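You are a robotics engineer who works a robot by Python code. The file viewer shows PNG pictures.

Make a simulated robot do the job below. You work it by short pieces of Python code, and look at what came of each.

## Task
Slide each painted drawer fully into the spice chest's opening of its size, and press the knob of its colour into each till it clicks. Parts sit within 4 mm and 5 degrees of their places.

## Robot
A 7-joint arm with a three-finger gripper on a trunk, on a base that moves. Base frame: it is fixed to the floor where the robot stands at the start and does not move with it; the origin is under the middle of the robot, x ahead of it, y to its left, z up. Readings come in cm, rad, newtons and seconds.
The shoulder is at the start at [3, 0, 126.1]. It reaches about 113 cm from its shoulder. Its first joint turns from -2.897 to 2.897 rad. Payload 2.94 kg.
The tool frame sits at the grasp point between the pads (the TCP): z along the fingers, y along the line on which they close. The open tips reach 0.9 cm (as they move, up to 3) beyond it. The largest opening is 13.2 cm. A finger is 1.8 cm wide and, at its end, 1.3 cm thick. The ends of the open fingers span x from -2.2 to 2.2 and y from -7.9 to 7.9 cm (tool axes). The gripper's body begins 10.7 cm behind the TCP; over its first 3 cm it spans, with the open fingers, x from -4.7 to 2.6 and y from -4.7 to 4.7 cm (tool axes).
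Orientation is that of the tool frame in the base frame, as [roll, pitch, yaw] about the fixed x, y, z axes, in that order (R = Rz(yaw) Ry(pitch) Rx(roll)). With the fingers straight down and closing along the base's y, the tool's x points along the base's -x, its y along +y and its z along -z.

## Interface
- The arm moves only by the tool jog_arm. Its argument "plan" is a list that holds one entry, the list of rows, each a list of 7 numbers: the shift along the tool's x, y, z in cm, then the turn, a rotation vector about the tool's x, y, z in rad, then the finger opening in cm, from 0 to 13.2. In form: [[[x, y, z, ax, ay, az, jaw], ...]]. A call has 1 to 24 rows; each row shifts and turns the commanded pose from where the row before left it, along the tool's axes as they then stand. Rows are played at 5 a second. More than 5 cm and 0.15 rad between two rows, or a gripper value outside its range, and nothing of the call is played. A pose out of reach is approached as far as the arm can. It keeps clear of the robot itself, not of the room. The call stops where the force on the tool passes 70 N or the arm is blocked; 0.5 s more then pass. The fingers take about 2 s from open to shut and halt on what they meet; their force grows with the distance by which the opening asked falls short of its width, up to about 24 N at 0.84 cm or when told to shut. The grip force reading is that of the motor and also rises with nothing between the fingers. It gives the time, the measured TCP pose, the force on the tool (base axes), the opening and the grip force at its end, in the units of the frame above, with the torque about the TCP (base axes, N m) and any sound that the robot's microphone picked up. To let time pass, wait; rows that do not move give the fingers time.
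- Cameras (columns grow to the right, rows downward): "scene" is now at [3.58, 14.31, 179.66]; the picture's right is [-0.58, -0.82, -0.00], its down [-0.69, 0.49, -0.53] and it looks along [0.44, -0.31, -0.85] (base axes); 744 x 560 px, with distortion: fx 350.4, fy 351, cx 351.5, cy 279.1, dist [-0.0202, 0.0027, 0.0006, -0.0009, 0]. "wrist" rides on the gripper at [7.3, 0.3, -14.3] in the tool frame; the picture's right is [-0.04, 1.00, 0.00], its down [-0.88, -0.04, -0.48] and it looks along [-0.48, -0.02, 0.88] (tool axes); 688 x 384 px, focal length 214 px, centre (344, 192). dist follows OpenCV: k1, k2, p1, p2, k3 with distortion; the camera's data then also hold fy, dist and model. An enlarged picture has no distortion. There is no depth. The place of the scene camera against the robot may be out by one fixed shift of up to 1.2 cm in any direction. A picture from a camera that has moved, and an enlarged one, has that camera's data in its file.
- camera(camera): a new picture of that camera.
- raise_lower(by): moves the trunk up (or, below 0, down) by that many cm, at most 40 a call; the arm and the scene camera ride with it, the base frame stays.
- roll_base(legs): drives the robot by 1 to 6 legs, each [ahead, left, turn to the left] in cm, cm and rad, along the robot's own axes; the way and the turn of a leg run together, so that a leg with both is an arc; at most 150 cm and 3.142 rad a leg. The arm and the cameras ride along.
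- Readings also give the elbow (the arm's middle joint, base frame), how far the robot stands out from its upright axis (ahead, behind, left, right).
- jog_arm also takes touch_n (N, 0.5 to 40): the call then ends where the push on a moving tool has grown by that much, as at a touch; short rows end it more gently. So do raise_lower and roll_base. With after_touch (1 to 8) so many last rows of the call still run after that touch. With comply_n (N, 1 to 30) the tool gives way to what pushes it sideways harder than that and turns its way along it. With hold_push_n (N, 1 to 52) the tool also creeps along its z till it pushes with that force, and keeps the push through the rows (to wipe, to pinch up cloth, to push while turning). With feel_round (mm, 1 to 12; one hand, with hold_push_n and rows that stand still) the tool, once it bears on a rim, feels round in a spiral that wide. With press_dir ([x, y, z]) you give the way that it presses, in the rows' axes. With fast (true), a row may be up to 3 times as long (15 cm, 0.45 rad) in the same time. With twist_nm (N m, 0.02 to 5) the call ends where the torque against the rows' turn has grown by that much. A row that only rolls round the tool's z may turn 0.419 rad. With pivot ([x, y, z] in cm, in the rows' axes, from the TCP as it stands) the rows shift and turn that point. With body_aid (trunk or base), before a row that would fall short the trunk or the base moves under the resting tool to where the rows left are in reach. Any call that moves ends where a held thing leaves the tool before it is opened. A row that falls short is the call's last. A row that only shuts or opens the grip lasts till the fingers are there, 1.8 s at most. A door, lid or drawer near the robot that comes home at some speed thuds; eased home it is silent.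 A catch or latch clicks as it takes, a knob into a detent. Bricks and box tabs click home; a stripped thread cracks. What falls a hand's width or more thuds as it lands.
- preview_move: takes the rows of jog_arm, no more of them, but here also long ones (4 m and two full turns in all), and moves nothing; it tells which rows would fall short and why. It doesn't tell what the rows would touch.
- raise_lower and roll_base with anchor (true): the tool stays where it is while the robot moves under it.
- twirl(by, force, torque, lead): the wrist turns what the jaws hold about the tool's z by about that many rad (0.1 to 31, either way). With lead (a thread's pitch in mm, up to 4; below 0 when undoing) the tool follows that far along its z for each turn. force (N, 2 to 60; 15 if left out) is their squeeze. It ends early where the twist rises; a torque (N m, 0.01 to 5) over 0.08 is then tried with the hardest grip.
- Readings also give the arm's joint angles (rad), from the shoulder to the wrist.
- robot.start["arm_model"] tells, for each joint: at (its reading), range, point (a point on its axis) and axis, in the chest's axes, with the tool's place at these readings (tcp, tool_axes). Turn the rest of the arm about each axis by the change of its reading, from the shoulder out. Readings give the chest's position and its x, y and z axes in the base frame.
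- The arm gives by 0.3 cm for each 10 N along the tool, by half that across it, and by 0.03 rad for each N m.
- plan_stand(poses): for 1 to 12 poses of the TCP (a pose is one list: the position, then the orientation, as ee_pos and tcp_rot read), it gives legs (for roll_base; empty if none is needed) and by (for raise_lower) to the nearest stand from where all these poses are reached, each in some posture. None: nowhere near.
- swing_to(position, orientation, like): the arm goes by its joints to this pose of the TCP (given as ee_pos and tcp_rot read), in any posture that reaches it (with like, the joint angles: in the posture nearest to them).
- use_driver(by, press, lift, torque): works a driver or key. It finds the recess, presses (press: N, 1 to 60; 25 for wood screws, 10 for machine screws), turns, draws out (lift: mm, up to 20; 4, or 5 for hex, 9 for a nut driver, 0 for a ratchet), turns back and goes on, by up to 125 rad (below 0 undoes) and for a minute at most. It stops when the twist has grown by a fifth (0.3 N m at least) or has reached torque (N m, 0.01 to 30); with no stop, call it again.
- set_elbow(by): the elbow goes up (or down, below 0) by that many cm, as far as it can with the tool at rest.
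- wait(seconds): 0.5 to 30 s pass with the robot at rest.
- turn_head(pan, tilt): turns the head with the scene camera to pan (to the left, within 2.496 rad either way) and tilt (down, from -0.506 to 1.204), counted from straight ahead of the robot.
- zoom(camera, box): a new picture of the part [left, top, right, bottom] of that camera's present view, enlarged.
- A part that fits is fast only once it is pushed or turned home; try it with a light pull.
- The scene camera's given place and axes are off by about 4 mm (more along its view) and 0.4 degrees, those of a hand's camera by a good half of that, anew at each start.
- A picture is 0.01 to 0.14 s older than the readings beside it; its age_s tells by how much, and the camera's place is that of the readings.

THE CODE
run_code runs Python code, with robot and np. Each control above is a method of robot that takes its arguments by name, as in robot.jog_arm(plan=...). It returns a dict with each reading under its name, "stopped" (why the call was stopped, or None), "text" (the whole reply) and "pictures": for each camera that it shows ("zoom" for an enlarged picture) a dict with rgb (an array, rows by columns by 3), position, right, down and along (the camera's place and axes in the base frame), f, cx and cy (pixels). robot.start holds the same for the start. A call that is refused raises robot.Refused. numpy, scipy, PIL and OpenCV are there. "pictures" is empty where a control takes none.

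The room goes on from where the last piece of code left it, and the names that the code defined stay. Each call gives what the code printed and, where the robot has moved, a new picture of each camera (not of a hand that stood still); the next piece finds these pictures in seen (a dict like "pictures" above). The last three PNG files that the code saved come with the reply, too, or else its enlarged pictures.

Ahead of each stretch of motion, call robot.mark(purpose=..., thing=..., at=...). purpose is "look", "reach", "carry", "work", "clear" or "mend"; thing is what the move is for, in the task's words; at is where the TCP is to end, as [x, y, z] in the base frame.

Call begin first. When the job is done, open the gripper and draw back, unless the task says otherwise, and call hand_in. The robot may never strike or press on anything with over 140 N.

Request:
begin()

```text
The code runs in /workdir/runs/start0.
time_s: 0.0
ee_pos: [25.87, -42.56, 132.21]
tcp_rot: [3.141, -0.001, 3.141]
wrist_force: [-1.1, -0.6, -0.5]
ft_torque: [-0.01, -0.02, 0.01]
grip_width: 13.17
gripper_force: 0.1
joint angles: [1.08, -0.051, 0.271, 1.696, 0.0, 1.223, -1.08]
elbow: [6.57, -6.88, 169.61]
trunk travel left (down, up): [-32.5, 21.5]
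robot x, y, heading: [-0.07, 0.09, -0.001]
stands out: [31.7, 27.0, 27.0, 51.5]
chest position: [0.24, -0.09, 125.96]
chest axes: [[1.0, 0.0, -0.0019], [0.0, 1.0, 0.0016], [0.0019, -0.0016, 1.0]]
head pan, tilt: [-0.614, 1.005]
at 0 s; pictures: scene, wrist
```

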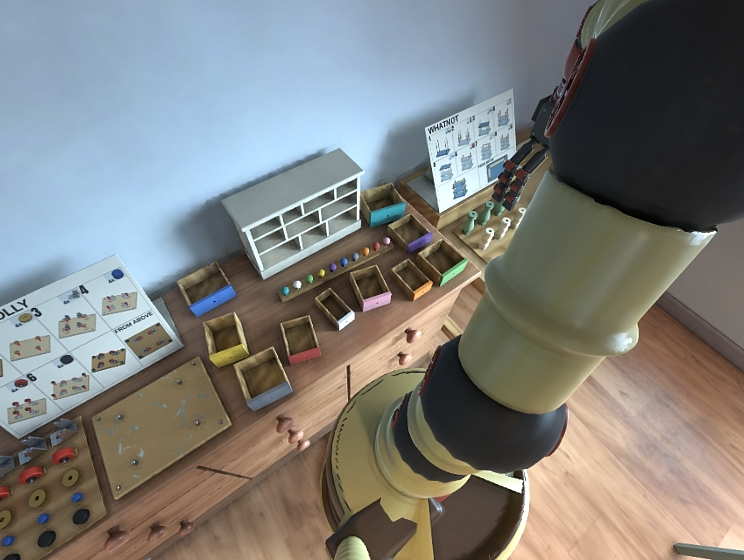

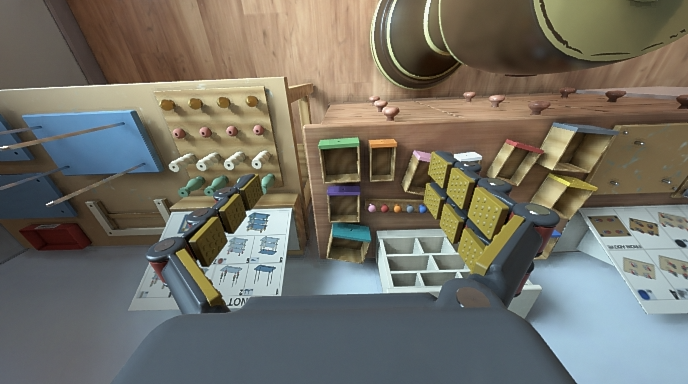

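```python
import numpy as np, cv2
from PIL import Image
s=robot.start
print(s.keys())
for k,v in s.items():
    if k not in('pictures',): print(k, v)
for c,p in s['pictures'].items():
    print(c,{k:v for k,v in p.items() if k!='rgb'})
z1=robot.zoom(camera='scene',box=[160,130,480,420])
z2=robot.zoom(camera='scene',box=[215,140,385,290])
z3=robot.zoom(camera='scene',box=[270,220,410,325])
print({k:v for k,v in z1['pictures']['zoom'].items() if k!='rgb'}, z1['pictures']['zoom']['rgb'].shape)
```

```text
dict_keys(['stopped', 'text', 'time_s', 'ee_pos', 'tcp_rot', 'wrist_force', 'ft_torque', 'grip_width', 'gripper_force', 'joint angles', 'elbow', 'trunk travel left (down, up)', 'robot x, y, heading', 'stands out', 'chest position', 'chest axes', 'head pan, tilt', 'pictures', 'arm_model'])
stopped None
text time_s: 0.0
ee_pos: [25.87, -42.56, 132.21]
tcp_rot: [3.141, -0.001, 3.141]
wrist_force: [-1.1, -0.6, -0.5]
ft_torque: [-0.01, -0.02, 0.01]
grip_width: 13.17
gripper_force: 0.1
joint angles: [1.08, -0.051, 0.271, 1.696, 0.0, 1.223, -1.08]
elbow: [6.57, -6.88, 169.61]
trunk travel left (down, up): [-32.5, 21.5]
robot x, y, heading: [-0.07, 0.09, -0.001]
stands out: [31.7, 27.0, 27.0, 51.5]
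chest position: [0.24, -0.09, 125.96]
chest axes: [[1.0, 0.0, -0.0019], [0.0, 1.0, 0.0016], [0.0019, -0.0016, 1.0]]
head pan, tilt: [-0.614, 1.005]
time_s 0.0
ee_pos [25.87, -42.56, 132.21]
tcp_rot [3.141, -0.001, 3.141]
wrist_force [-1.1, -0.6, -0.5]
ft_torque [-0.01, -0.02, 0.01]
grip_width 13.17
gripper_force 0.1
joint angles [1.08, -0.051, 0.271, 1.696, 0.0, 1.223, -1.08]
elbow [6.57, -6.88, 169.61]
trunk travel left (down, up) [-32.5, 21.5]
robot x, y, heading [-0.07, 0.09, -0.001]
stands out [31.7, 27.0, 27.0, 51.5]
chest position [0.24, -0.09, 125.96]
chest axes [[1.0, 0.0, -0.0019], [0.0, 1.0, 0.0016], [0.0019, -0.0016, 1.0]]
head pan, tilt [-0.614, 1.005]
arm_model {'at': [1.08001, -0.04974, 0.26983, 1.69663, 0.00035, 1.224, -1.08018], 'range': [[-2.86234, 2.86234], [-1.46608, 2.05949], [-0.45379, 1.65806], [0.03491, 2.56563], [-2.86234, 2.86234], [-2.00713, 2.00713], [-3.00197, 3.00197]], 'point': [[2.8, 0.17, -17.69], [2.76, 0.2, 0.11], [2.2, 1.22, 22.44], [6.37, -6.63, 43.38], [12.89, -18.83, 42.84], [25.35, -42.14, 33.39], [25.37, -42.16, 26.39]], 'axis': [[0.0019, -0.0016, -1.0], [0.882, 0.4713, 0.0009], [0.882, 0.4713, 0.0009], [0.882, 0.4713, 0.0009], [0.444, -0.8303, -0.3368], [0.8821, 0.4711, 0.0013], [0.0027, -0.0023, -1.0]], 'slides': [False, False, False, False, False, False, False], 'tcp': [25.43, -42.2, 6.59], 'tool_axes': [[-1.0, 0.0, -0.0027], [0.0, 1.0, -0.0023], [0.0027, -0.0023, -1.0]]}
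scene {'position': array([  3.58,  14.31, 179.66]), 'right': array([-5.761e-01, -8.174e-01, -2.000e-04]), 'down': array([-0.6913,  0.4874, -0.5334]), 'along': array([ 0.4361, -0.3071, -0.8459]), 'f': 350.4, 'cx': 351.5, 'cy': 279.1, 'fy': 351.0, 'dist': array([-0.0202,  0.0027,  0.0006, -0.0009,  0.    ]), 'model': 'radial', 'age_s': 0.021}
wrist {'position': array([ 18.57, -42.41, 146.69]), 'right': array([ 4.410e-02,  9.991e-01, -6.000e-04]), 'down': array([ 0.8783, -0.0385,  0.4765]), 'along': array([ 0.476 , -0.0216, -0.8791]), 'f': 213.6, 'cx': 344.0, 'cy': 192.0, 'age_s': 0.045}
{'position': array([  3.58,  14.31, 179.66]), 'right': array([-5.761e-01, -8.174e-01, -2.000e-04]), 'down': array([-0.6913,  0.4874, -0.5334]), 'along': array([ 0.4361, -0.3071, -0.8459]), 'f': 677.8, 'cx': 433.3, 'cy': 290.5, 'age_s': 0.021} (564, 744, 3)
at 0 s; pictures: 002_zoom.png, 003_zoom.png, 004_zoom.png
```

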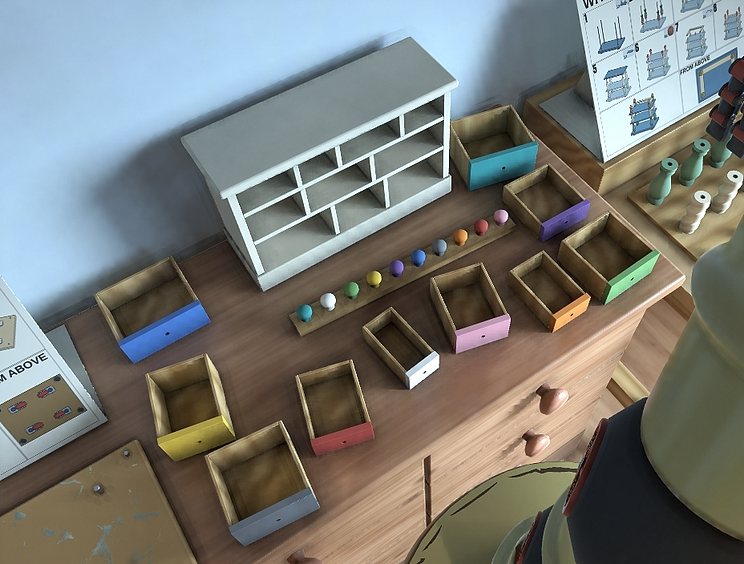

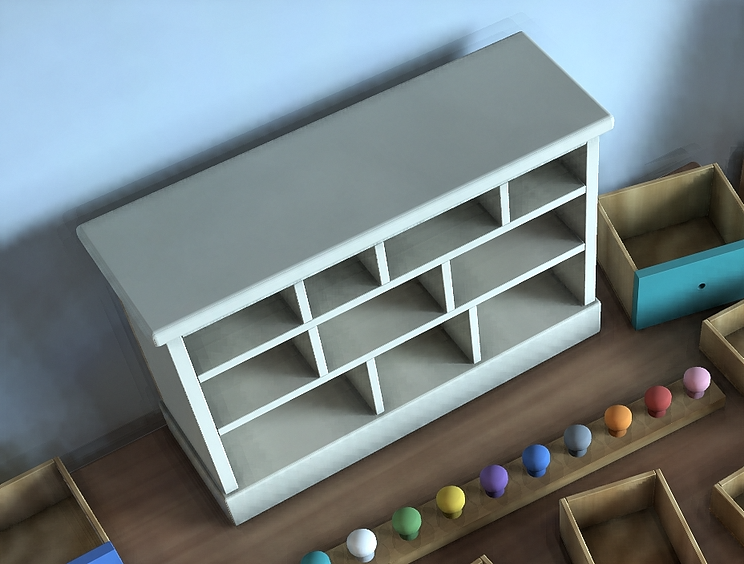

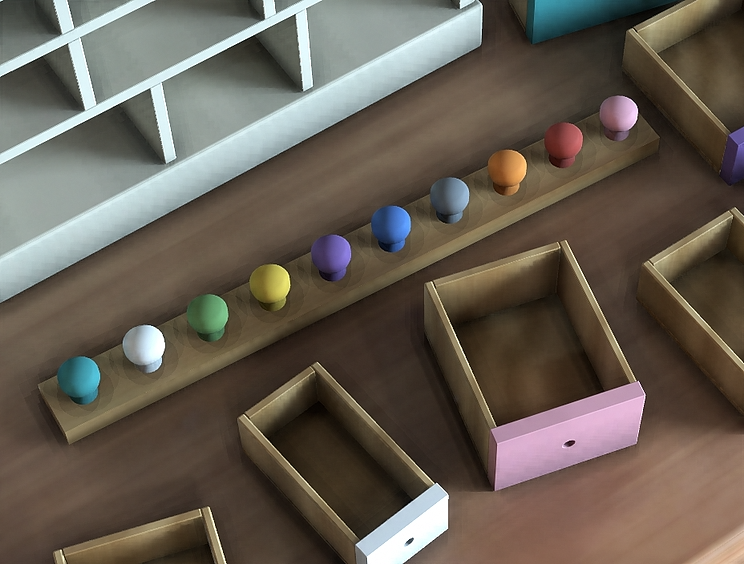

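```python
from scipy.spatial.transform import Rotation as Rot
from scipy.optimize import least_squares
import os, pickle
def cam_R(p): return np.array([p['right'],p['down'],p['along']],float)
def ortho(p):
    R=cam_R(p); U,_,Vt=np.linalg.svd(R); return U@Vt
def ray(p,u,v):
    fy=p.get('fy',p['f'])
    if 'dist' in p and p['dist'] is not None:
        K=np.array([[p['f'],0,p['cx']],[0,fy,p['cy']],[0,0,1]],float)
        x,y=cv2.undistortPoints(np.array([[[u,v]]],float),K,np.array(p['dist'],float))[0,0]
    else: x,y=(u-p['cx'])/p['f'],(v-p['cy'])/fy
    d=ortho(p).T@np.array([x,y,1.]); return d/np.linalg.norm(d)
def proj(p,X):
    X=np.atleast_2d(np.array(X,float)); c=(X-np.array(p['position']))@ortho(p).T
    fy=p.get('fy',p['f'])
    if 'dist' in p and p['dist'] is not None:
        K=np.array([[p['f'],0,p['cx']],[0,fy,p['cy']],[0,0,1]],float)
        return cv2.projectPoints(c,np.zeros(3),np.zeros(3),K,np.array(p['dist'],float))[0][:,0]
    return np.c_[p['cx']+p['f']*c[:,0]/c[:,2],p['cy']+fy*c[:,1]/c[:,2]]
def onz(p,u,v,z):
    d=ray(p,u,v); o=np.array(p['position'],float); return o+d*(z-o[2])/d[2]
def onplane(p,u,v,P,n):
    d=ray(p,u,v); o=np.array(p['position'],float); n=np.array(n,float); return o+d*((np.array(P)-o)@n)/(d@n)
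def tri(obs):
    A=np.zeros((3,3));b=np.zeros(3)
    for p,u,v in obs:
        d=ray(p,u,v);M=np.eye(3)-np.outer(d,d);A+=M;b+=M@np.array(p['position'])
    X=np.linalg.solve(A,b)
    e=[np.linalg.norm(np.cross(X-np.array(p['position']),ray(p,u,v))) for p,u,v in obs]
    return X,np.round(e,2)
def Z(cam,box): return robot.zoom(camera=cam,box=[int(round(b)) for b in box])['pictures']['zoom']
def save(p,name):
    Image.fromarray(np.array(p['rgb'] if isinstance(p,dict) else p,np.uint8)).save(name)
np.set_printoptions(precision=2,suppress=True,linewidth=160)
S0=s['pictures']['scene'];W0=s['pictures']['wrist']
s_all=z1['pictures']['zoom'];s_chest=z2['pictures']['zoom'];s_knob=z3['pictures']['zoom']
w1=Z('wrist',[300,120,480,220]);w2=Z('wrist',[310,200,490,300]);w3=Z('wrist',[460,110,640,250])
for w in (w1,w2,w3): print(w['rgb'].shape,w['f'],w['cx'],w['cy'])
```

```text
(384, 688, 3) 816.3 168.2 276.1
(384, 688, 3) 816.3 130.0 -29.7
(384, 688, 3) 585.8 -221.0 224.9
at 0 s; pictures: 005_zoom.png, 006_zoom.png, 007_zoom.png
```

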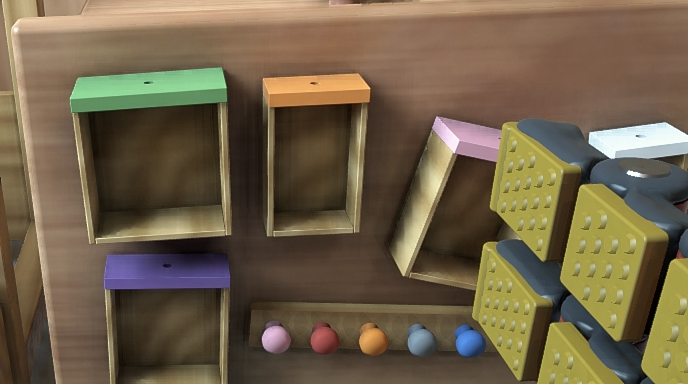

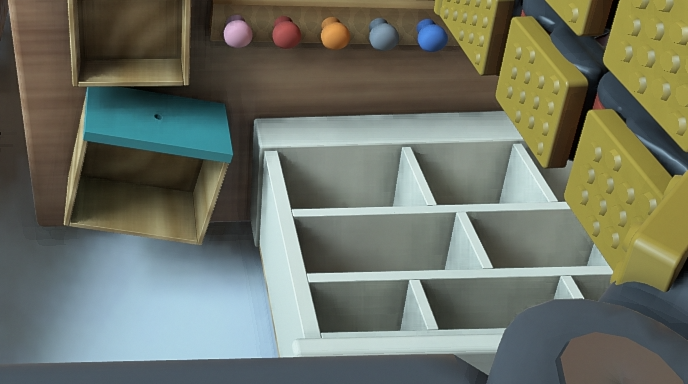

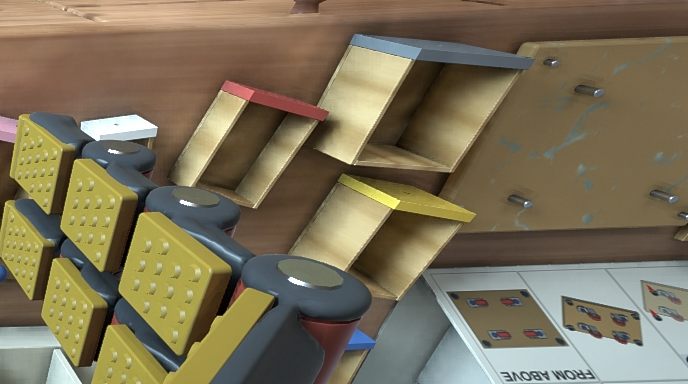

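```python
for n,a,b in [('pink',(618.5,113),(276.5,338)),('red',(564,141),(324.5,339)),('orange',(507,168),(373,340)),('grey',(449.5,196),(421.5,341)),('blue',(391,225),(470,342))]:
    print(n,*tri([(s_knob,*a),(w1,*b)]))
for n,a,b in [('green',(629,279),(149,82)),('orange',(572,314),(314,83)),('purple',(566,222),(167,266))]:
    print(n,*tri([(s_all,*a),(w1,*b)]))
print('teal',*tri([(s_chest,702,286),(w2,157,117)]))
print('teal bottom L',*tri([(s_chest,637,330),(w2,228,103)]))
print('white hole',*tri([(s_knob,409,541),(w3,117,126)]))
print('chest top corner R',*tri([(s_chest,612,120),(w2,294,347)]))
print('plinth R bottom',*tri([(s_chest,600,331),(w2,255,119)]))
print('div bottom',*tri([(s_chest,478,361),(w2,407,147)]))
print('div bottom2',*tri([(s_chest,380,412),(w2,519,144)]))
print('table corner',*tri([(s_all,683,277),(w1,17,27)]))
c1=Z('scene',[235,180,320,285]);c2=Z('scene',[290,160,375,255])
print(c1['rgb'].shape,c1['f'])
```

```text
pink [ 54.6  -35.31  91.31] [0. 0.]
red [ 54.92 -31.42  91.16] [0.03 0.03]
orange [ 55.29 -27.48  91.07] [0. 0.]
grey [ 55.61 -23.52  91.  ] [0.01 0.01]
blue [ 55.91 -19.56  90.95] [0. 0.]
green [ 33.61 -44.45  90.48] [0.03 0.03]
orange [ 34.13 -32.99  90.3 ] [0.13 0.13]
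purple [ 47.95 -43.84  90.54] [0.11 0.11]
teal [ 62.52 -42.08  91.68] [0.07 0.07]
teal bottom L [ 63.54 -35.77  88.89] [0.01 0.01]
white hole [39.33 -9.19 89.82] [0.16 0.16]
chest top corner R [ 65.89 -33.89 111.81] [0.15 0.15]
plinth R bottom [ 65.77 -33.26  88.4 ] [0.07 0.07]
div bottom [ 66.34 -20.74  92.27] [0.01 0.01]
div bottom2 [ 66.53 -11.13  92.17] [0.03 0.03]
table corner [ 29.88 -53.63  87.81] [0.17 0.17]
(564, 744, 3) 1879.9
at 0 s; pictures: 008_zoom.png, 009_zoom.png
```

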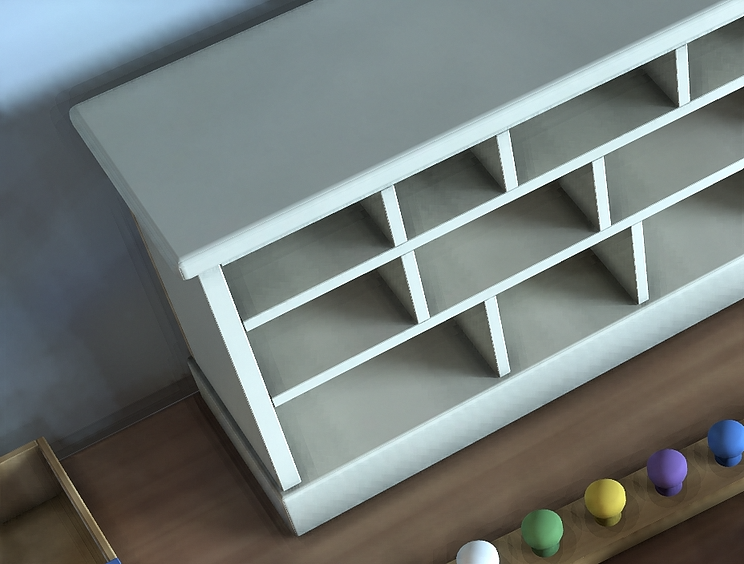

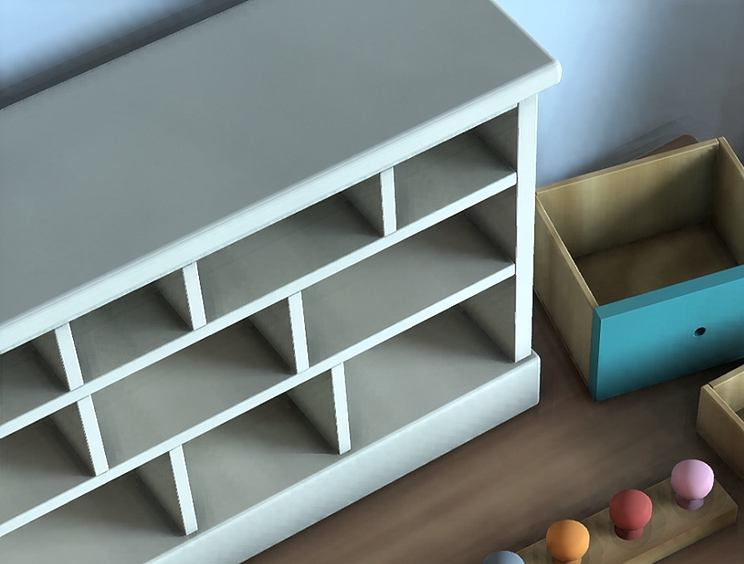

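```python
ctr={'blue':(206,289),'yellow':(226,340),'grey':(263,380),'red':(300,340),'white':(335,310),'pink':(370,289),'orange':(412,280),'green':(442,263),'purple':(409,234),'teal':(383,206)}
DZ={}
for n,(u,v) in ctr.items():
    DZ[n]=Z('scene',[u-48,v-36,u+48,v+36])
    save(DZ[n],f'd_{n}.png')
print(DZ['blue']['f'],DZ['blue']['rgb'].shape, os.getcwd())
for n in ['blue','yellow','grey']: save(DZ[n],f'v_{n}.png')
```

```text
2691.5 (564, 744, 3) /workdir/runs/start0
at 0 s; pictures: v_blue.png, v_yellow.png, v_grey.png
```

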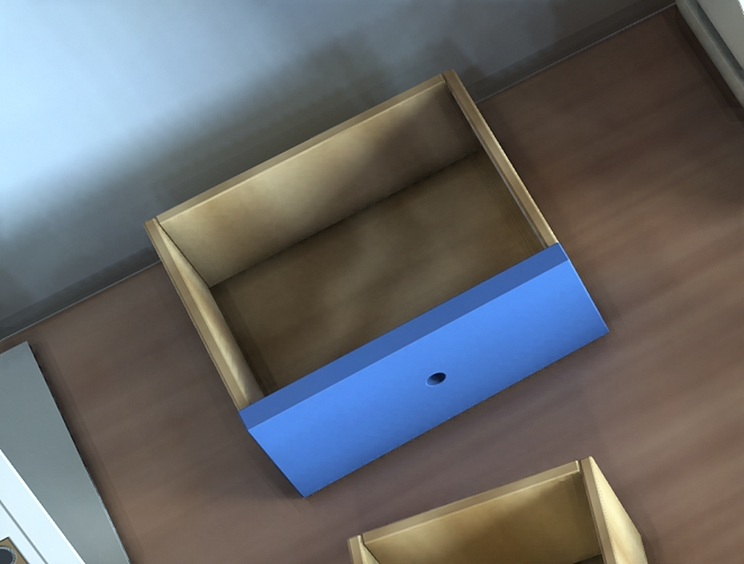

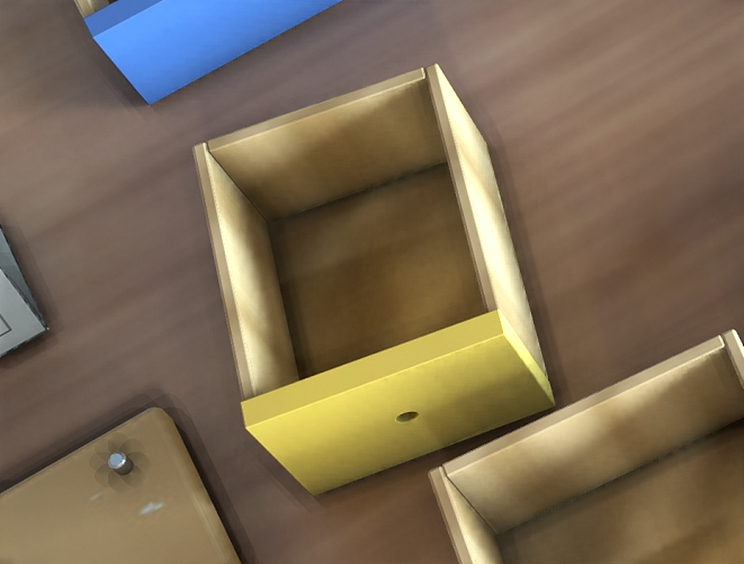

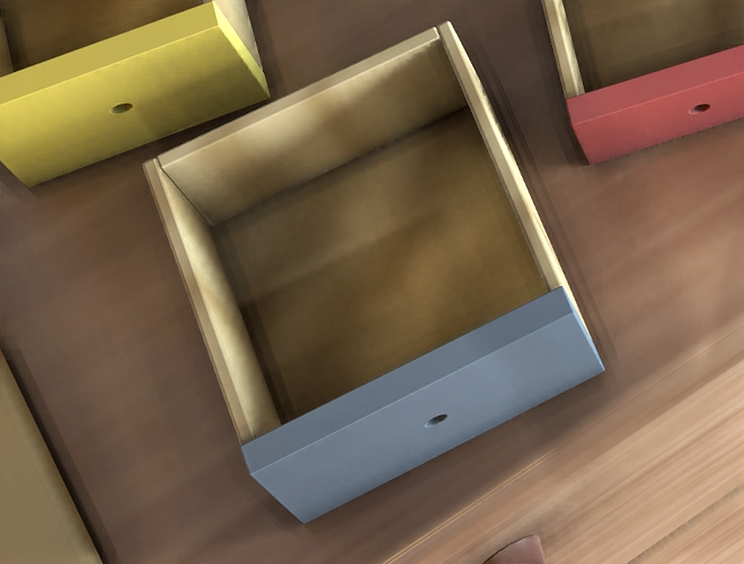

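View /workdir/runs/start0/d_red.png

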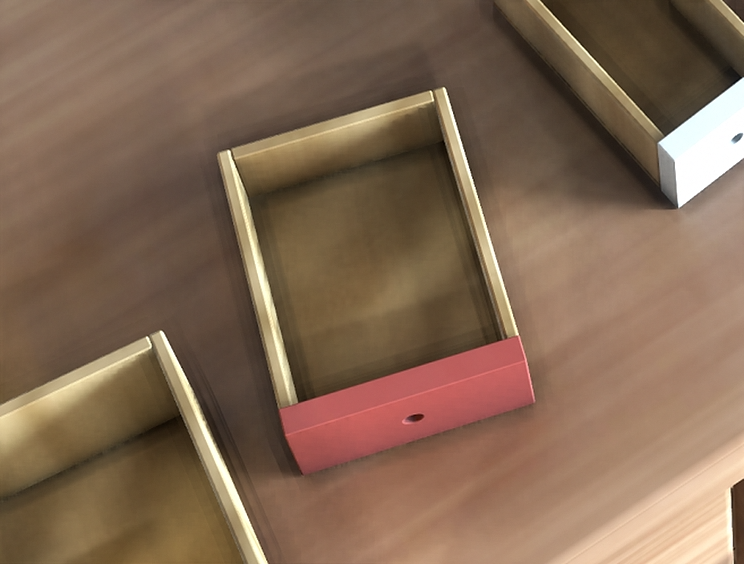

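View /workdir/runs/start0/d_white.png

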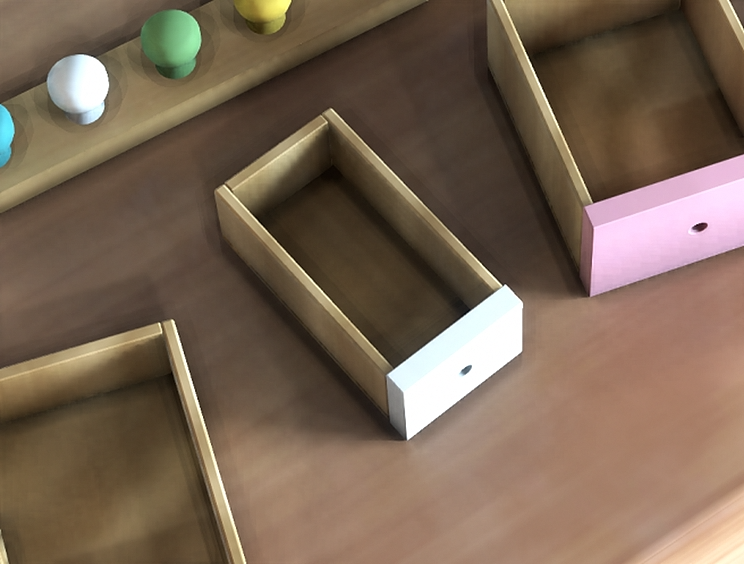

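View /workdir/runs/start0/d_pink.png

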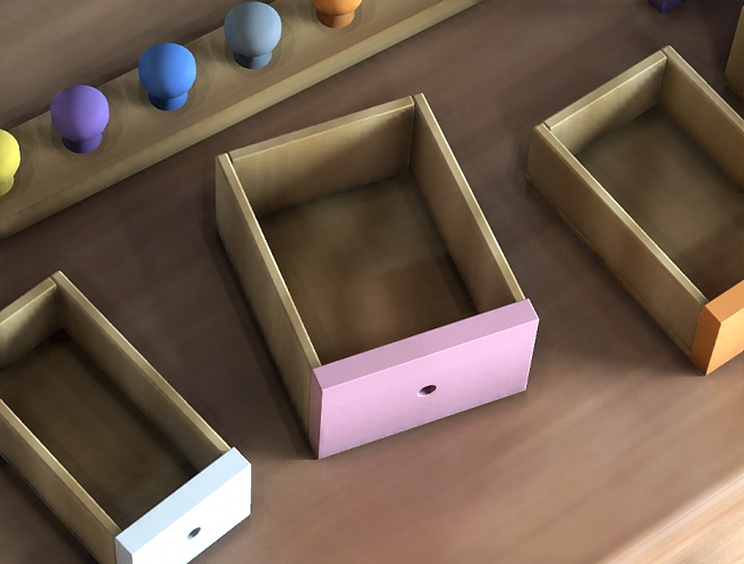

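View /workdir/runs/start0/d_orange.png

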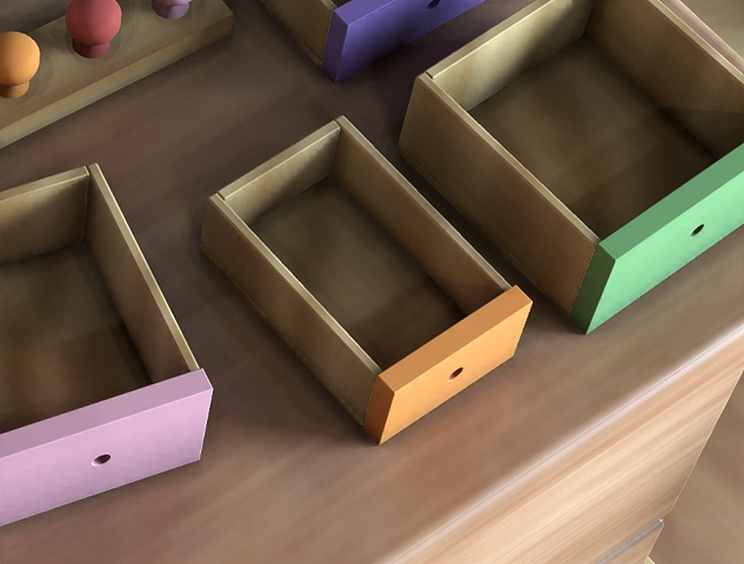

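View /workdir/runs/start0/d_green.png

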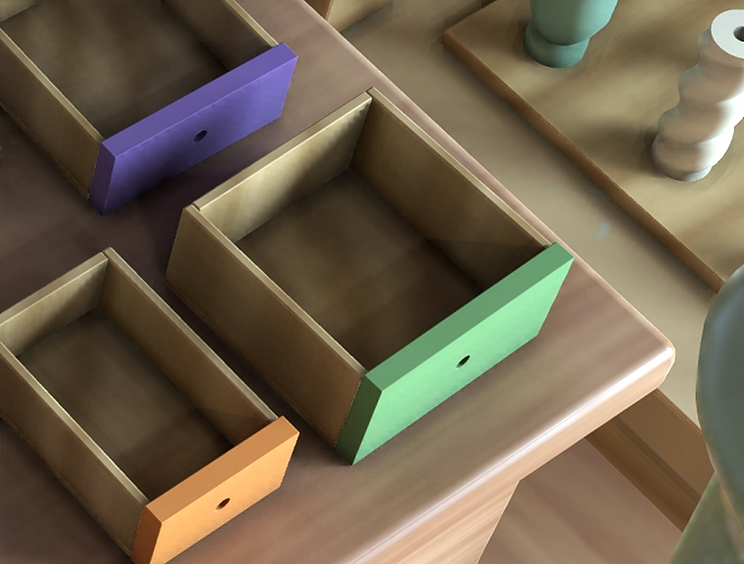

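View /workdir/runs/start0/d_purple.png

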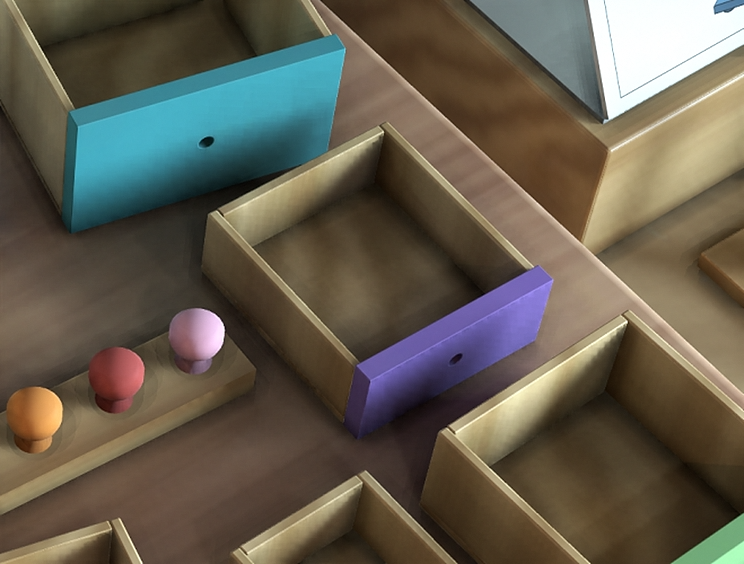

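View /workdir/runs/start0/d_teal.png

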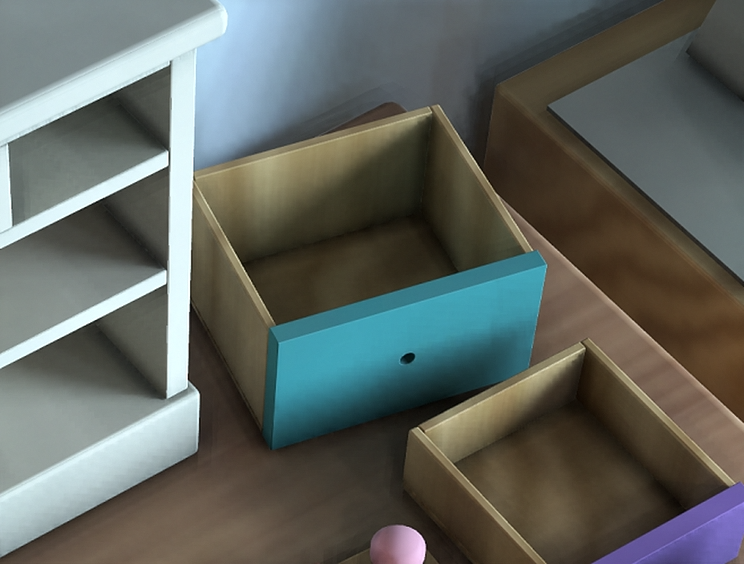

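```python
names=['FTL','FTR','FBL','FBR','RTL','RTR','hole','BL','BR']
pk={'blue':[(248,429),(569,260),(305,497),(608,330),(239,411),(558,243),(436,379),(145,222),(453,70)],
'yellow':[(245,428),(503,334),(316,495),(554,404),(241,402),(497,310),(406.5,416),(193,146),(436,64)],
'grey':[(251,474),(574,312),(305,523),(605,370),(241,446),(562,286),(436,420),(143,162),(449,21)],
'red':[(285,434),(526,361),(303,474),(535,402),(279,409),(519,336),(413,418),(218,153),(444,88)],
'white':[(402,392),(522,303),(407,439),(522,350),(387,375),(506,285),(465.5,370),(215,190),(331,109)],
'pink':[(322,390),(539,318),(319,459),(526,389),(313,369),(529,299),(428,390),(217,156),(422,94)],
'orange':[(393,392),(533,302),(380,445),(514,355),(378,374),(516,285),(456,373),(209,197),(342,116)],
'green':[(382,390),(574,257),(353,464),(536,334),(366,373),(556,242),(463,361),(184,208),(373,87)],
'purple':[(370,379),(553,280),(359,437),(535,338),(358,364),(539,266),(457,359),(208,214),(386,123)],
'teal':[(278,341),(547,265),(273,449),None,(271,327),(538,251),(407.5,358),None,(438,105)]}
wobs=[('green','hole',w1,149,82),('orange','hole',w1,314,83),('purple','hole',w1,167,266),('teal','hole',w2,157,117),('white','hole',w3,117,126),
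('green','FBR',w1,77,77),('green','FBL',w1,222,68),('green','RTR',w1,70,112),('green','RTL',w1,227,102),('green','BR',w1,89,244),('green','BL',w1,232,235),
('orange','FBR',w1,263,78),('orange','FBL',w1,361,73),('orange','RTR',w1,268,107),('orange','RTL',w1,370,102),('orange','BR',w1,268,237),('orange','BL',w1,360,232),
('purple','FBR',w1,107,254),('purple','FBL',w1,228,252),('purple','RTR',w1,104,289),('purple','RTL',w1,230,287),
('teal','FBR',w2,88,87),('teal','FBL',w2,227,103),('teal','RTR',w2,84,141),('teal','RTL',w2,232,162),('teal','BR',w2,64,224),('teal','BL',w2,201,245),
('grey','FBR',w3,355,34),('grey','RTL',w3,530,69),('grey','BL',w3,452,172),('red','FBR',w3,226,80),('red','RTL',w3,326,121),('red','BL',w3,255,209),('yellow','RTL',w3,471,222),('yellow','FBR',w3,342,174)]
def dpts(W,H,t,D,e,eh,hz):
    return dict(FTL=(0,W/2,H),FTR=(0,-W/2,H),FBL=(0,W/2,0),FBR=(0,-W/2,0),RTL=(t,W/2,H),RTR=(t,-W/2,H),hole=(0,0,H/2+hz),BL=(D,W/2-e,H-eh),BR=(D,-W/2+e,H-eh))
def Rz(a): return Rot.from_rotvec([0,0,a]).as_matrix()
def corr(p,c):
    R=ortho(p); q=dict(p); q['position']=np.array(p['position'])+R.T@np.array(c[3:6])
    R2=Rot.from_rotvec(c[:3]).as_matrix()@R
    q['right'],q['down'],q['along']=R2; return q
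cols=list(pk)
x0=[]
for n in cols:
    a=onz(DZ[n],*pk[n][2],88);b=onz(DZ[n],*(pk[n][3] or (529,373)),88);c=(a+b)/2;d=a-b
    x0+=[c[0],c[1],np.arctan2(-d[0],d[1]),np.linalg.norm(d),5.5]
x0=np.array(x0+[88,1.2,11,.15,.2,0]+[0]*12)
def res(x):
    zt,t,D,e,eh,hz=x[50:56];cs=x[56:62];cw=x[62:68];r=[]
    P={}
    for i,n in enumerate(cols):
        X,Y,a,W,H=x[5*i:5*i+5];pts=dpts(W,H,t,D,e,eh,hz)
        P[n]={k:Rz(a)@np.array(v)+[X,Y,zt] for k,v in pts.items()}
        q=corr(DZ[n],cs)
        for k,uv in zip(names,pk[n]):
            if uv: r+=list((proj(q,P[n][k])[0]-uv)/1.2)
    for n,k,w,u,v in wobs: r+=list((proj(corr(w,cw),P[n][k])[0]-(u,v))/1.0)
    r+=list(cs[:3]/0.007)+list(cs[3:]/0.8)+list(cw[:3]/0.004)+list(cw[3:]/0.25)
    return np.array(r)
o=least_squares(res,x0,loss='soft_l1');x=o.x
print(np.sqrt(np.mean(o.fun**2)))
for i,n in enumerate(cols): print(n,x[5*i:5*i+2],round(np.degrees(x[5*i+2]),1),x[5*i+3:5*i+5])
print(x[50:56]);print(np.degrees(x[56:59]),x[59:62]);print(np.degrees(x[62:65]),x[65:68])
xd=x.copy()
```

```text
0.7128363013402805
blue [66.35 19.27] -0.1 [12.46  5.42]
yellow [47.82 22.44] -12.7 [8.47 6.88]
grey [32.53 18.55] -7.4 [10.5   6.92]
red [37.08  6.27] -16.8 [8.33 4.06]
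white [39.42 -8.77] 5.3 [5.53 3.91]
pink [ 38.94 -19.04] -14.7 [8.52 5.42]
orange [ 34.41 -32.65] 0.2 [6.92 4.03]
green [ 33.66 -44.34] 1.3 [10.44  5.43]
purple [ 48.49 -43.75] -1.9 [9.64 3.96]
teal [ 63.07 -41.82] -14.0 [12.47  6.8 ]
[87.7   0.92 11.08  0.01  0.5   0.  ]
[-0.01  0.08  0.11] [-0.36  0.09  0.29]
[-0.02 -0.13 -0.09] [-0.02 -0.01 -0.04]
at 0 s; pictures: none, as the robot has not moved
```

```python
CS=xd[56:62].copy();CW=xd[62:68].copy()
q1,q2,qw=corr(c1,CS),corr(c2,CS),corr(w2,CW)
A,_=tri([(q2,514,363),(qw,279,151)]);B,_=tri([(q2,350,450),(qw,402,147)]);C,_=tri([(q2,197,532),(qw,514,144)])
print(A,B,C)
print(tri([(q2,515,264),(qw,295,217)]),tri([(q2,516,172),(qw,310,283)]),tri([(q2,396,231),(qw,409,280)]),tri([(q2,205,325),(qw,560,277)]))
zf=A[2];L=onz(q1,301,482,zf);print(L, np.degrees(np.arctan2(-(L-A)[0],(L-A)[1])))
def rectify(p,O,ex,ey,xr,yr,sc=20):
    xs=np.arange(xr[0],xr[1],1/sc);ys=np.arange(yr[0],yr[1],1/sc)
    G=np.array(O)+xs[None,:,None]*np.array(ex)+ys[:,None,None]*np.array(ey)
    uv=proj(p,G.reshape(-1,3)).reshape(len(ys),len(xs),2).astype(np.float32)
    return cv2.remap(np.array(p['rgb'],np.uint8),uv[...,0],uv[...,1],cv2.INTER_CUBIC)
ex=(A-L)/np.linalg.norm(A-L)
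im=rectify(corr(s_chest,CS),L,ex,[0,0,-1],(-3,38),(-22,5),25)
im2=rectify(qw,L,ex,[0,0,-1],(-3,38),(-22,5),25)
save(im,'r1.png');save(im2,'r2.png')
```

```text
[ 66.71 -31.48  91.78] [ 66.96 -20.73  91.52] [ 66.94 -11.08  91.59]
(array([ 66.75, -31.47,  99.47]), array([0.02, 0.02])) (array([ 66.86, -31.52, 105.78]), array([0.01, 0.01])) (array([ 66.99, -24.39, 105.69]), array([0., 0.])) (array([ 67.14, -13.58, 105.68]), array([0.05, 0.05]))
[66.95  2.45 91.78] -0.4038503994931081
at 0 s; pictures: r1.png, r2.png
```

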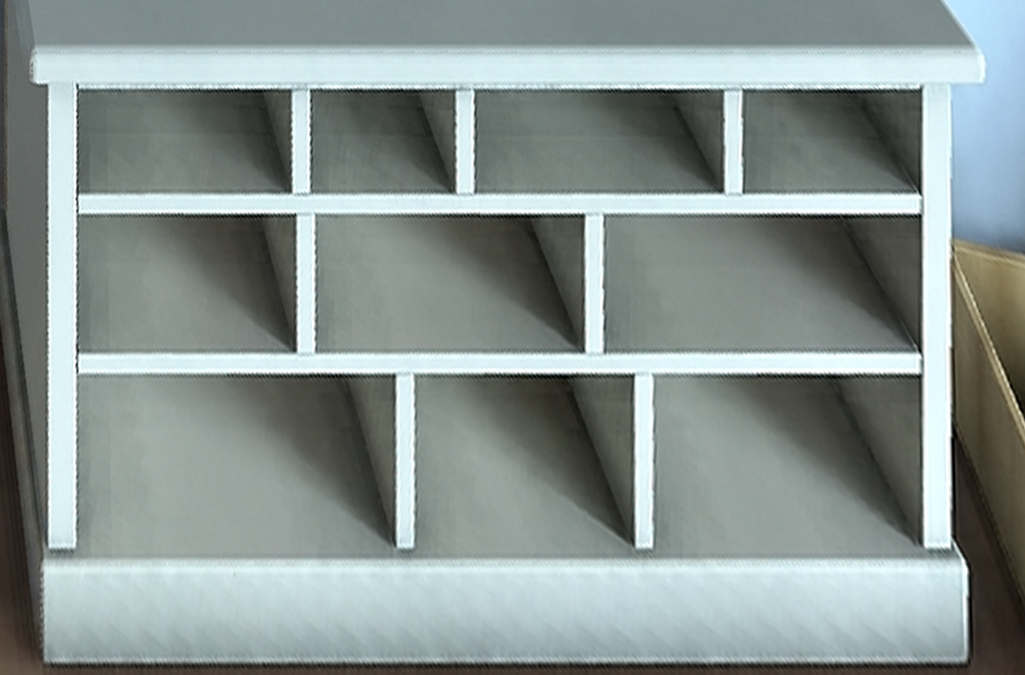

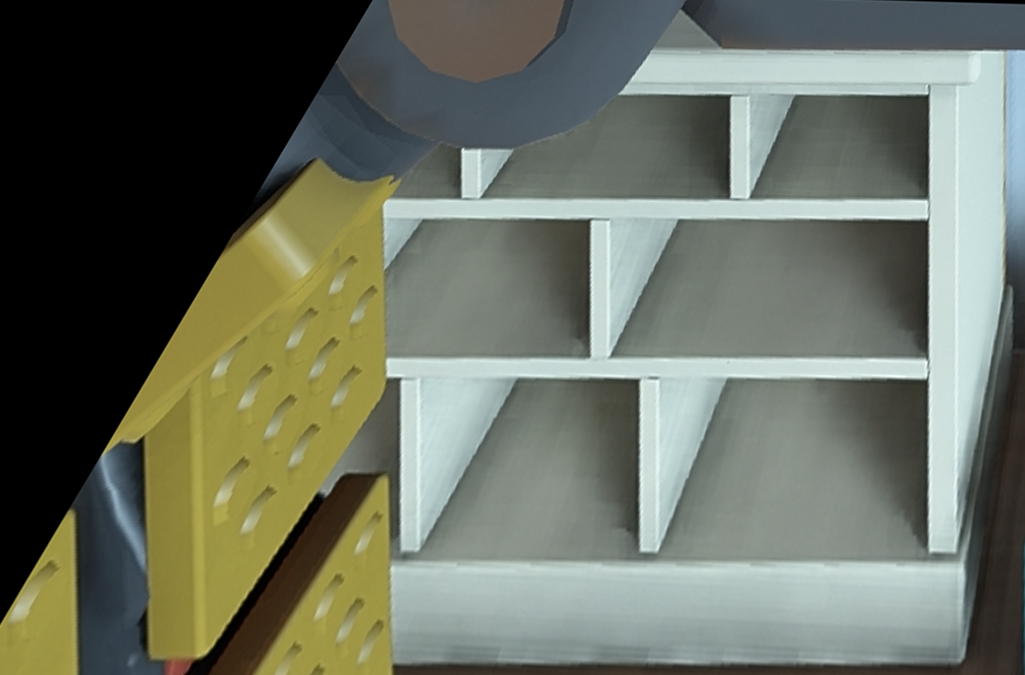

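```python
f1=Z('wrist',[400,140,580,300]);f2=Z('wrist',[130,160,300,320])
k1=Z('scene',[274,262,334,307]);k2=Z('scene',[335,230,395,275]);k3=Z('scene',[305,245,365,290])
save(f1,'f1.png');save(f2,'f2.png');save(k2,'k2.png')
print(f1['rgb'].shape,f1['f'],f2['f'])
```

```text
(384, 688, 3) 512.6 512.6
at 0 s; pictures: f1.png, f2.png, k2.png
```

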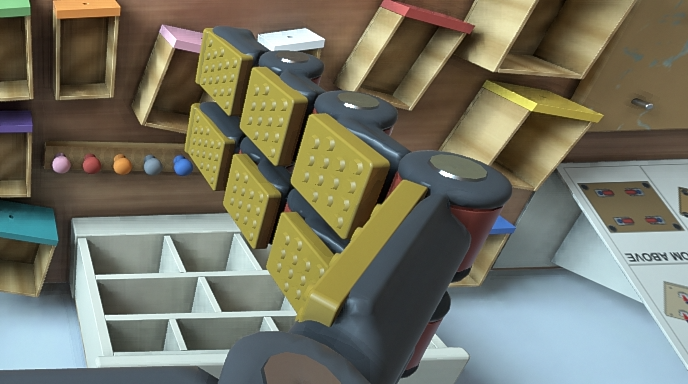

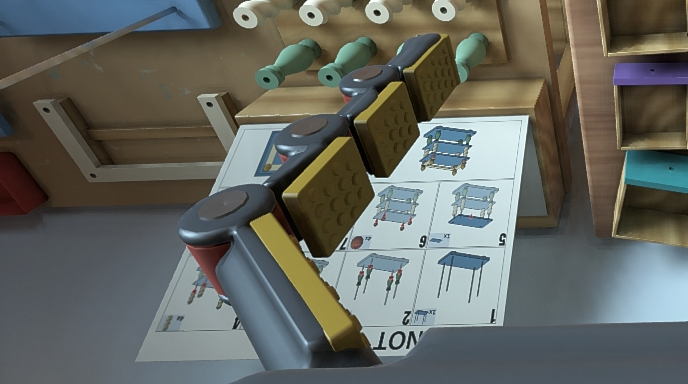

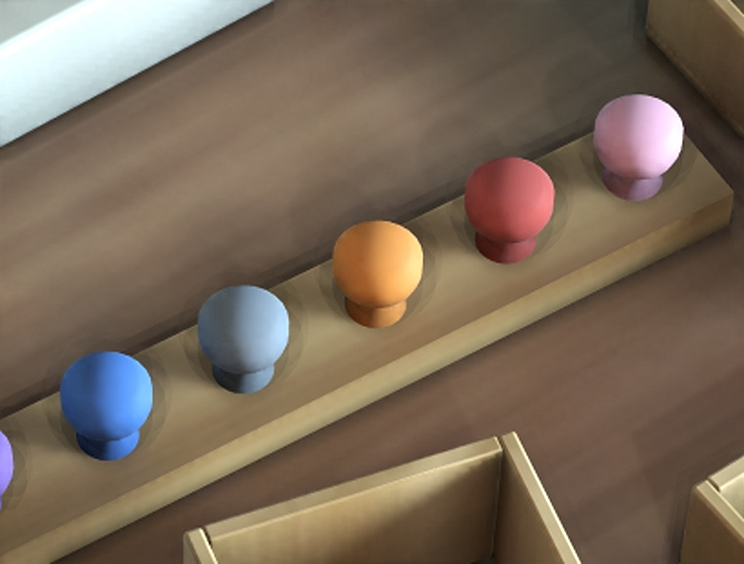

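```python
def Rrpy(r): return Rot.from_euler('xyz',r).as_matrix()
p0=np.array(s['ee_pos']);R0=Rrpy(s['tcp_rot'])
def tool_x(p,u,v,xt,P=p0,R=R0):
    X=onplane(p,u,v,P+R[:,0]*xt,R[:,0]);return R.T@(X-P)
print('cam in tool',R0.T@(W0['position']-p0))
for lab,uv,xt in [('near distal tip x+',(203,28),2.2),('near distal base x+',(237,62),2.2),('near distal tip x-',(196,82),.4),('near distal base x-',(229,117),.4),
 ('near mid tip x+',(252,68),2.2),('near mid base x+',(296,104),2.2),('near mid tip x-',(240,129),.4),('near mid base x-',(280,166),.4),
 ('near prox tip x+',(312,114),2.2),('near prox base x+',(375,168),2.2),('near prox tip x-',(290,183),.4),('near prox base x-',(346,239),.4),
 ('far distal tip',(192,103),-.4),('far distal tip -',(185,152),-2.2),('far distal base -',(215,191),-2.2),('knuckle cap',(459,166),2.3),('mid cap',(352,100),2.3),('dist cap',(290,56),2.3)]:
    print(lab,tool_x(f1,*uv,xt))
for lab,uv,xt in [('thumb tip x+',(450,34),.9),('thumb base x+',(415,69),.9),('thumb tip x-',(459,83),-.9),('thumb base x-',(426,122),-.9),('mid tip',(405,82),.9),('mid base',(363,119),.9),('prox tip',(355,138),.9),('prox base',(293,195),.9),('knuckle',(223,204),1.0),('knuckle out',(178,228),1.0)]:
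    print(lab,tool_x(f2,*uv,xt))
am=s['arm_model']
PT=np.array(am['point']);AX=np.array(am['axis']);AX/=np.linalg.norm(AX,axis=1)[:,None];QA=np.array(am['at']);RNG=np.array(am['range'])
TCP0=np.array(am['tcp']);TA=np.array(am['tool_axes']).T
U,_,Vt=np.linalg.svd(TA);TA=U@Vt
def fk(q,chest=np.array([0.24,-0.09,125.96]),allp=False):
    R=np.eye(3);t=np.zeros(3);pts=[]
    for i in range(7):
        pts.append(R@PT[i]+t)
        Ri=Rot.from_rotvec(AX[i]*(q[i]-QA[i])).as_matrix()
        t=R@(PT[i]-Ri@PT[i])+t;R=R@Ri
    P=R@TCP0+t+chest
    if allp: return P,R@TA,np.array(pts)+chest
    return P,R@TA
print(fk(QA,allp=True)); print(fk(np.zeros(7),allp=True))
```

```text
cam in tool [  7.31   0.15 -14.47]
near distal tip x+ [2.2  6.27 0.6 ]
near distal base x+ [ 2.2   6.15 -2.18]
near distal tip x- [0.4  6.33 0.63]
near distal base x- [ 0.4   6.41 -1.8 ]
near mid tip x+ [ 2.2   6.34 -2.6 ]
near mid base x+ [ 2.2   6.39 -4.63]
near mid tip x- [ 0.4   6.43 -2.49]
near mid base x- [ 0.4  6.6 -4.3]
near prox tip x+ [ 2.2   6.47 -5.1 ]
near prox base x+ [ 2.2   6.45 -7.11]
near prox tip x- [ 0.4   6.49 -4.99]
near prox base x- [ 0.4   6.62 -6.86]
far distal tip [-0.4   6.35  0.73]
far distal tip - [-2.2   6.31  0.58]
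far distal base - [-2.2   6.48 -1.7 ]
knuckle cap [ 2.3   7.69 -7.29]
mid cap [ 2.3   7.47 -4.74]
dist cap [ 2.3   7.47 -2.16]
thumb tip x+ [ 0.9  -6.74  0.77]
thumb base x+ [ 0.9  -6.88 -1.66]
thumb tip x- [-0.9  -6.85  0.74]
thumb base x- [-0.9  -7.04 -1.64]
mid tip [ 0.9  -6.84 -2.42]
mid base [ 0.9  -7.08 -4.22]
prox tip [ 0.9  -6.86 -5.01]
prox base [ 0.9  -7.1  -6.88]
knuckle [ 1.   -8.2  -7.19]
knuckle out [ 1.   -8.56 -7.78]
(array([ 25.67, -42.29, 132.55]), array([[-1.,  0.,  0.],
       [-0.,  1., -0.],
       [-0., -0., -1.]]), array([[  3.04,   0.08, 108.27],
       [  3.  ,   0.11, 126.07],
       [  2.44,   1.13, 148.4 ],
       [  6.61,  -6.72, 169.34],
       [ 13.13, -18.92, 168.8 ],
       [ 25.59, -42.23, 159.35],
       [ 25.61, -42.25, 152.35]]))
(array([  2.77,   0.29, 238.87]), array([[ 1.,  0., -0.],
       [-0.,  1.,  0.],
       [ 0., -0.,  1.]]), array([[  3.04,   0.08, 108.27],
       [  3.  ,   0.1 , 126.07],
       [  2.96,   0.15, 148.43],
       [  7.07,   0.18, 170.8 ],
       [  2.89,   0.2 , 184.  ],
       [  2.83,   0.24, 212.07],
       [  2.82,   0.25, 219.07]]))
at 0 s; pictures: none, as the robot has not moved
```

```python
Rdown=np.diag([-1.,1,-1])
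def Ry(a): return Rot.from_rotvec([0,a,0]).as_matrix()
def Rx(a): return Rot.from_rotvec([a,0,0]).as_matrix()
def Rg(yaw,phi): return Rz(yaw)@Ry(-phi)@Rdown
def relrow(Pa,Ra,Pb,Rb,jaw):
    return [float(v) for v in list(Ra.T@(np.array(Pb)-Pa))+list(Rot.from_matrix(Ra.T@Rb).as_rotvec())+[jaw]]
DR={n:dict(xy=xd[5*i:5*i+2].copy(),yaw=xd[5*i+2],W=xd[5*i+3],H=xd[5*i+4]) for i,n in enumerate(cols)}
ZT=87.7
phi=np.radians(30)
def gpose(n,phi=phi,ut=2.2):
    d=DR[n];R=Rg(d['yaw'],phi)
    tip=np.array([*d['xy'],ZT])+Rz(d['yaw'])@np.array([ut,0,1.6])
    return tip-R[:,2]*2.8,R
for n in cols:
    P,R=gpose(n)
    r=robot.preview_move(plan=[[relrow(p0,R0,P+[0,0,15],R,10),relrow(P+[0,0,15],R,P,R,10)]])
    print(n,P,r['text'])
```

```text
blue [67.15 19.27 91.72] every row is in reach
yellow [48.6  22.26 91.72] every row is in reach
grey [33.32 18.45 91.72] every row is in reach
red [37.84  6.04 91.72] every row is in reach
white [40.22 -8.7  91.72] every row is in reach
pink [ 39.71 -19.25  91.72] every row is in reach
orange [ 35.21 -32.64  91.72] every row is in reach
green [ 34.46 -44.32  91.72] every row is in reach
purple [ 49.29 -43.78  91.72] every row is in reach
teal [ 63.84 -42.02  91.72] every row is in reach
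at 0 s; pictures: scene, wrist
```

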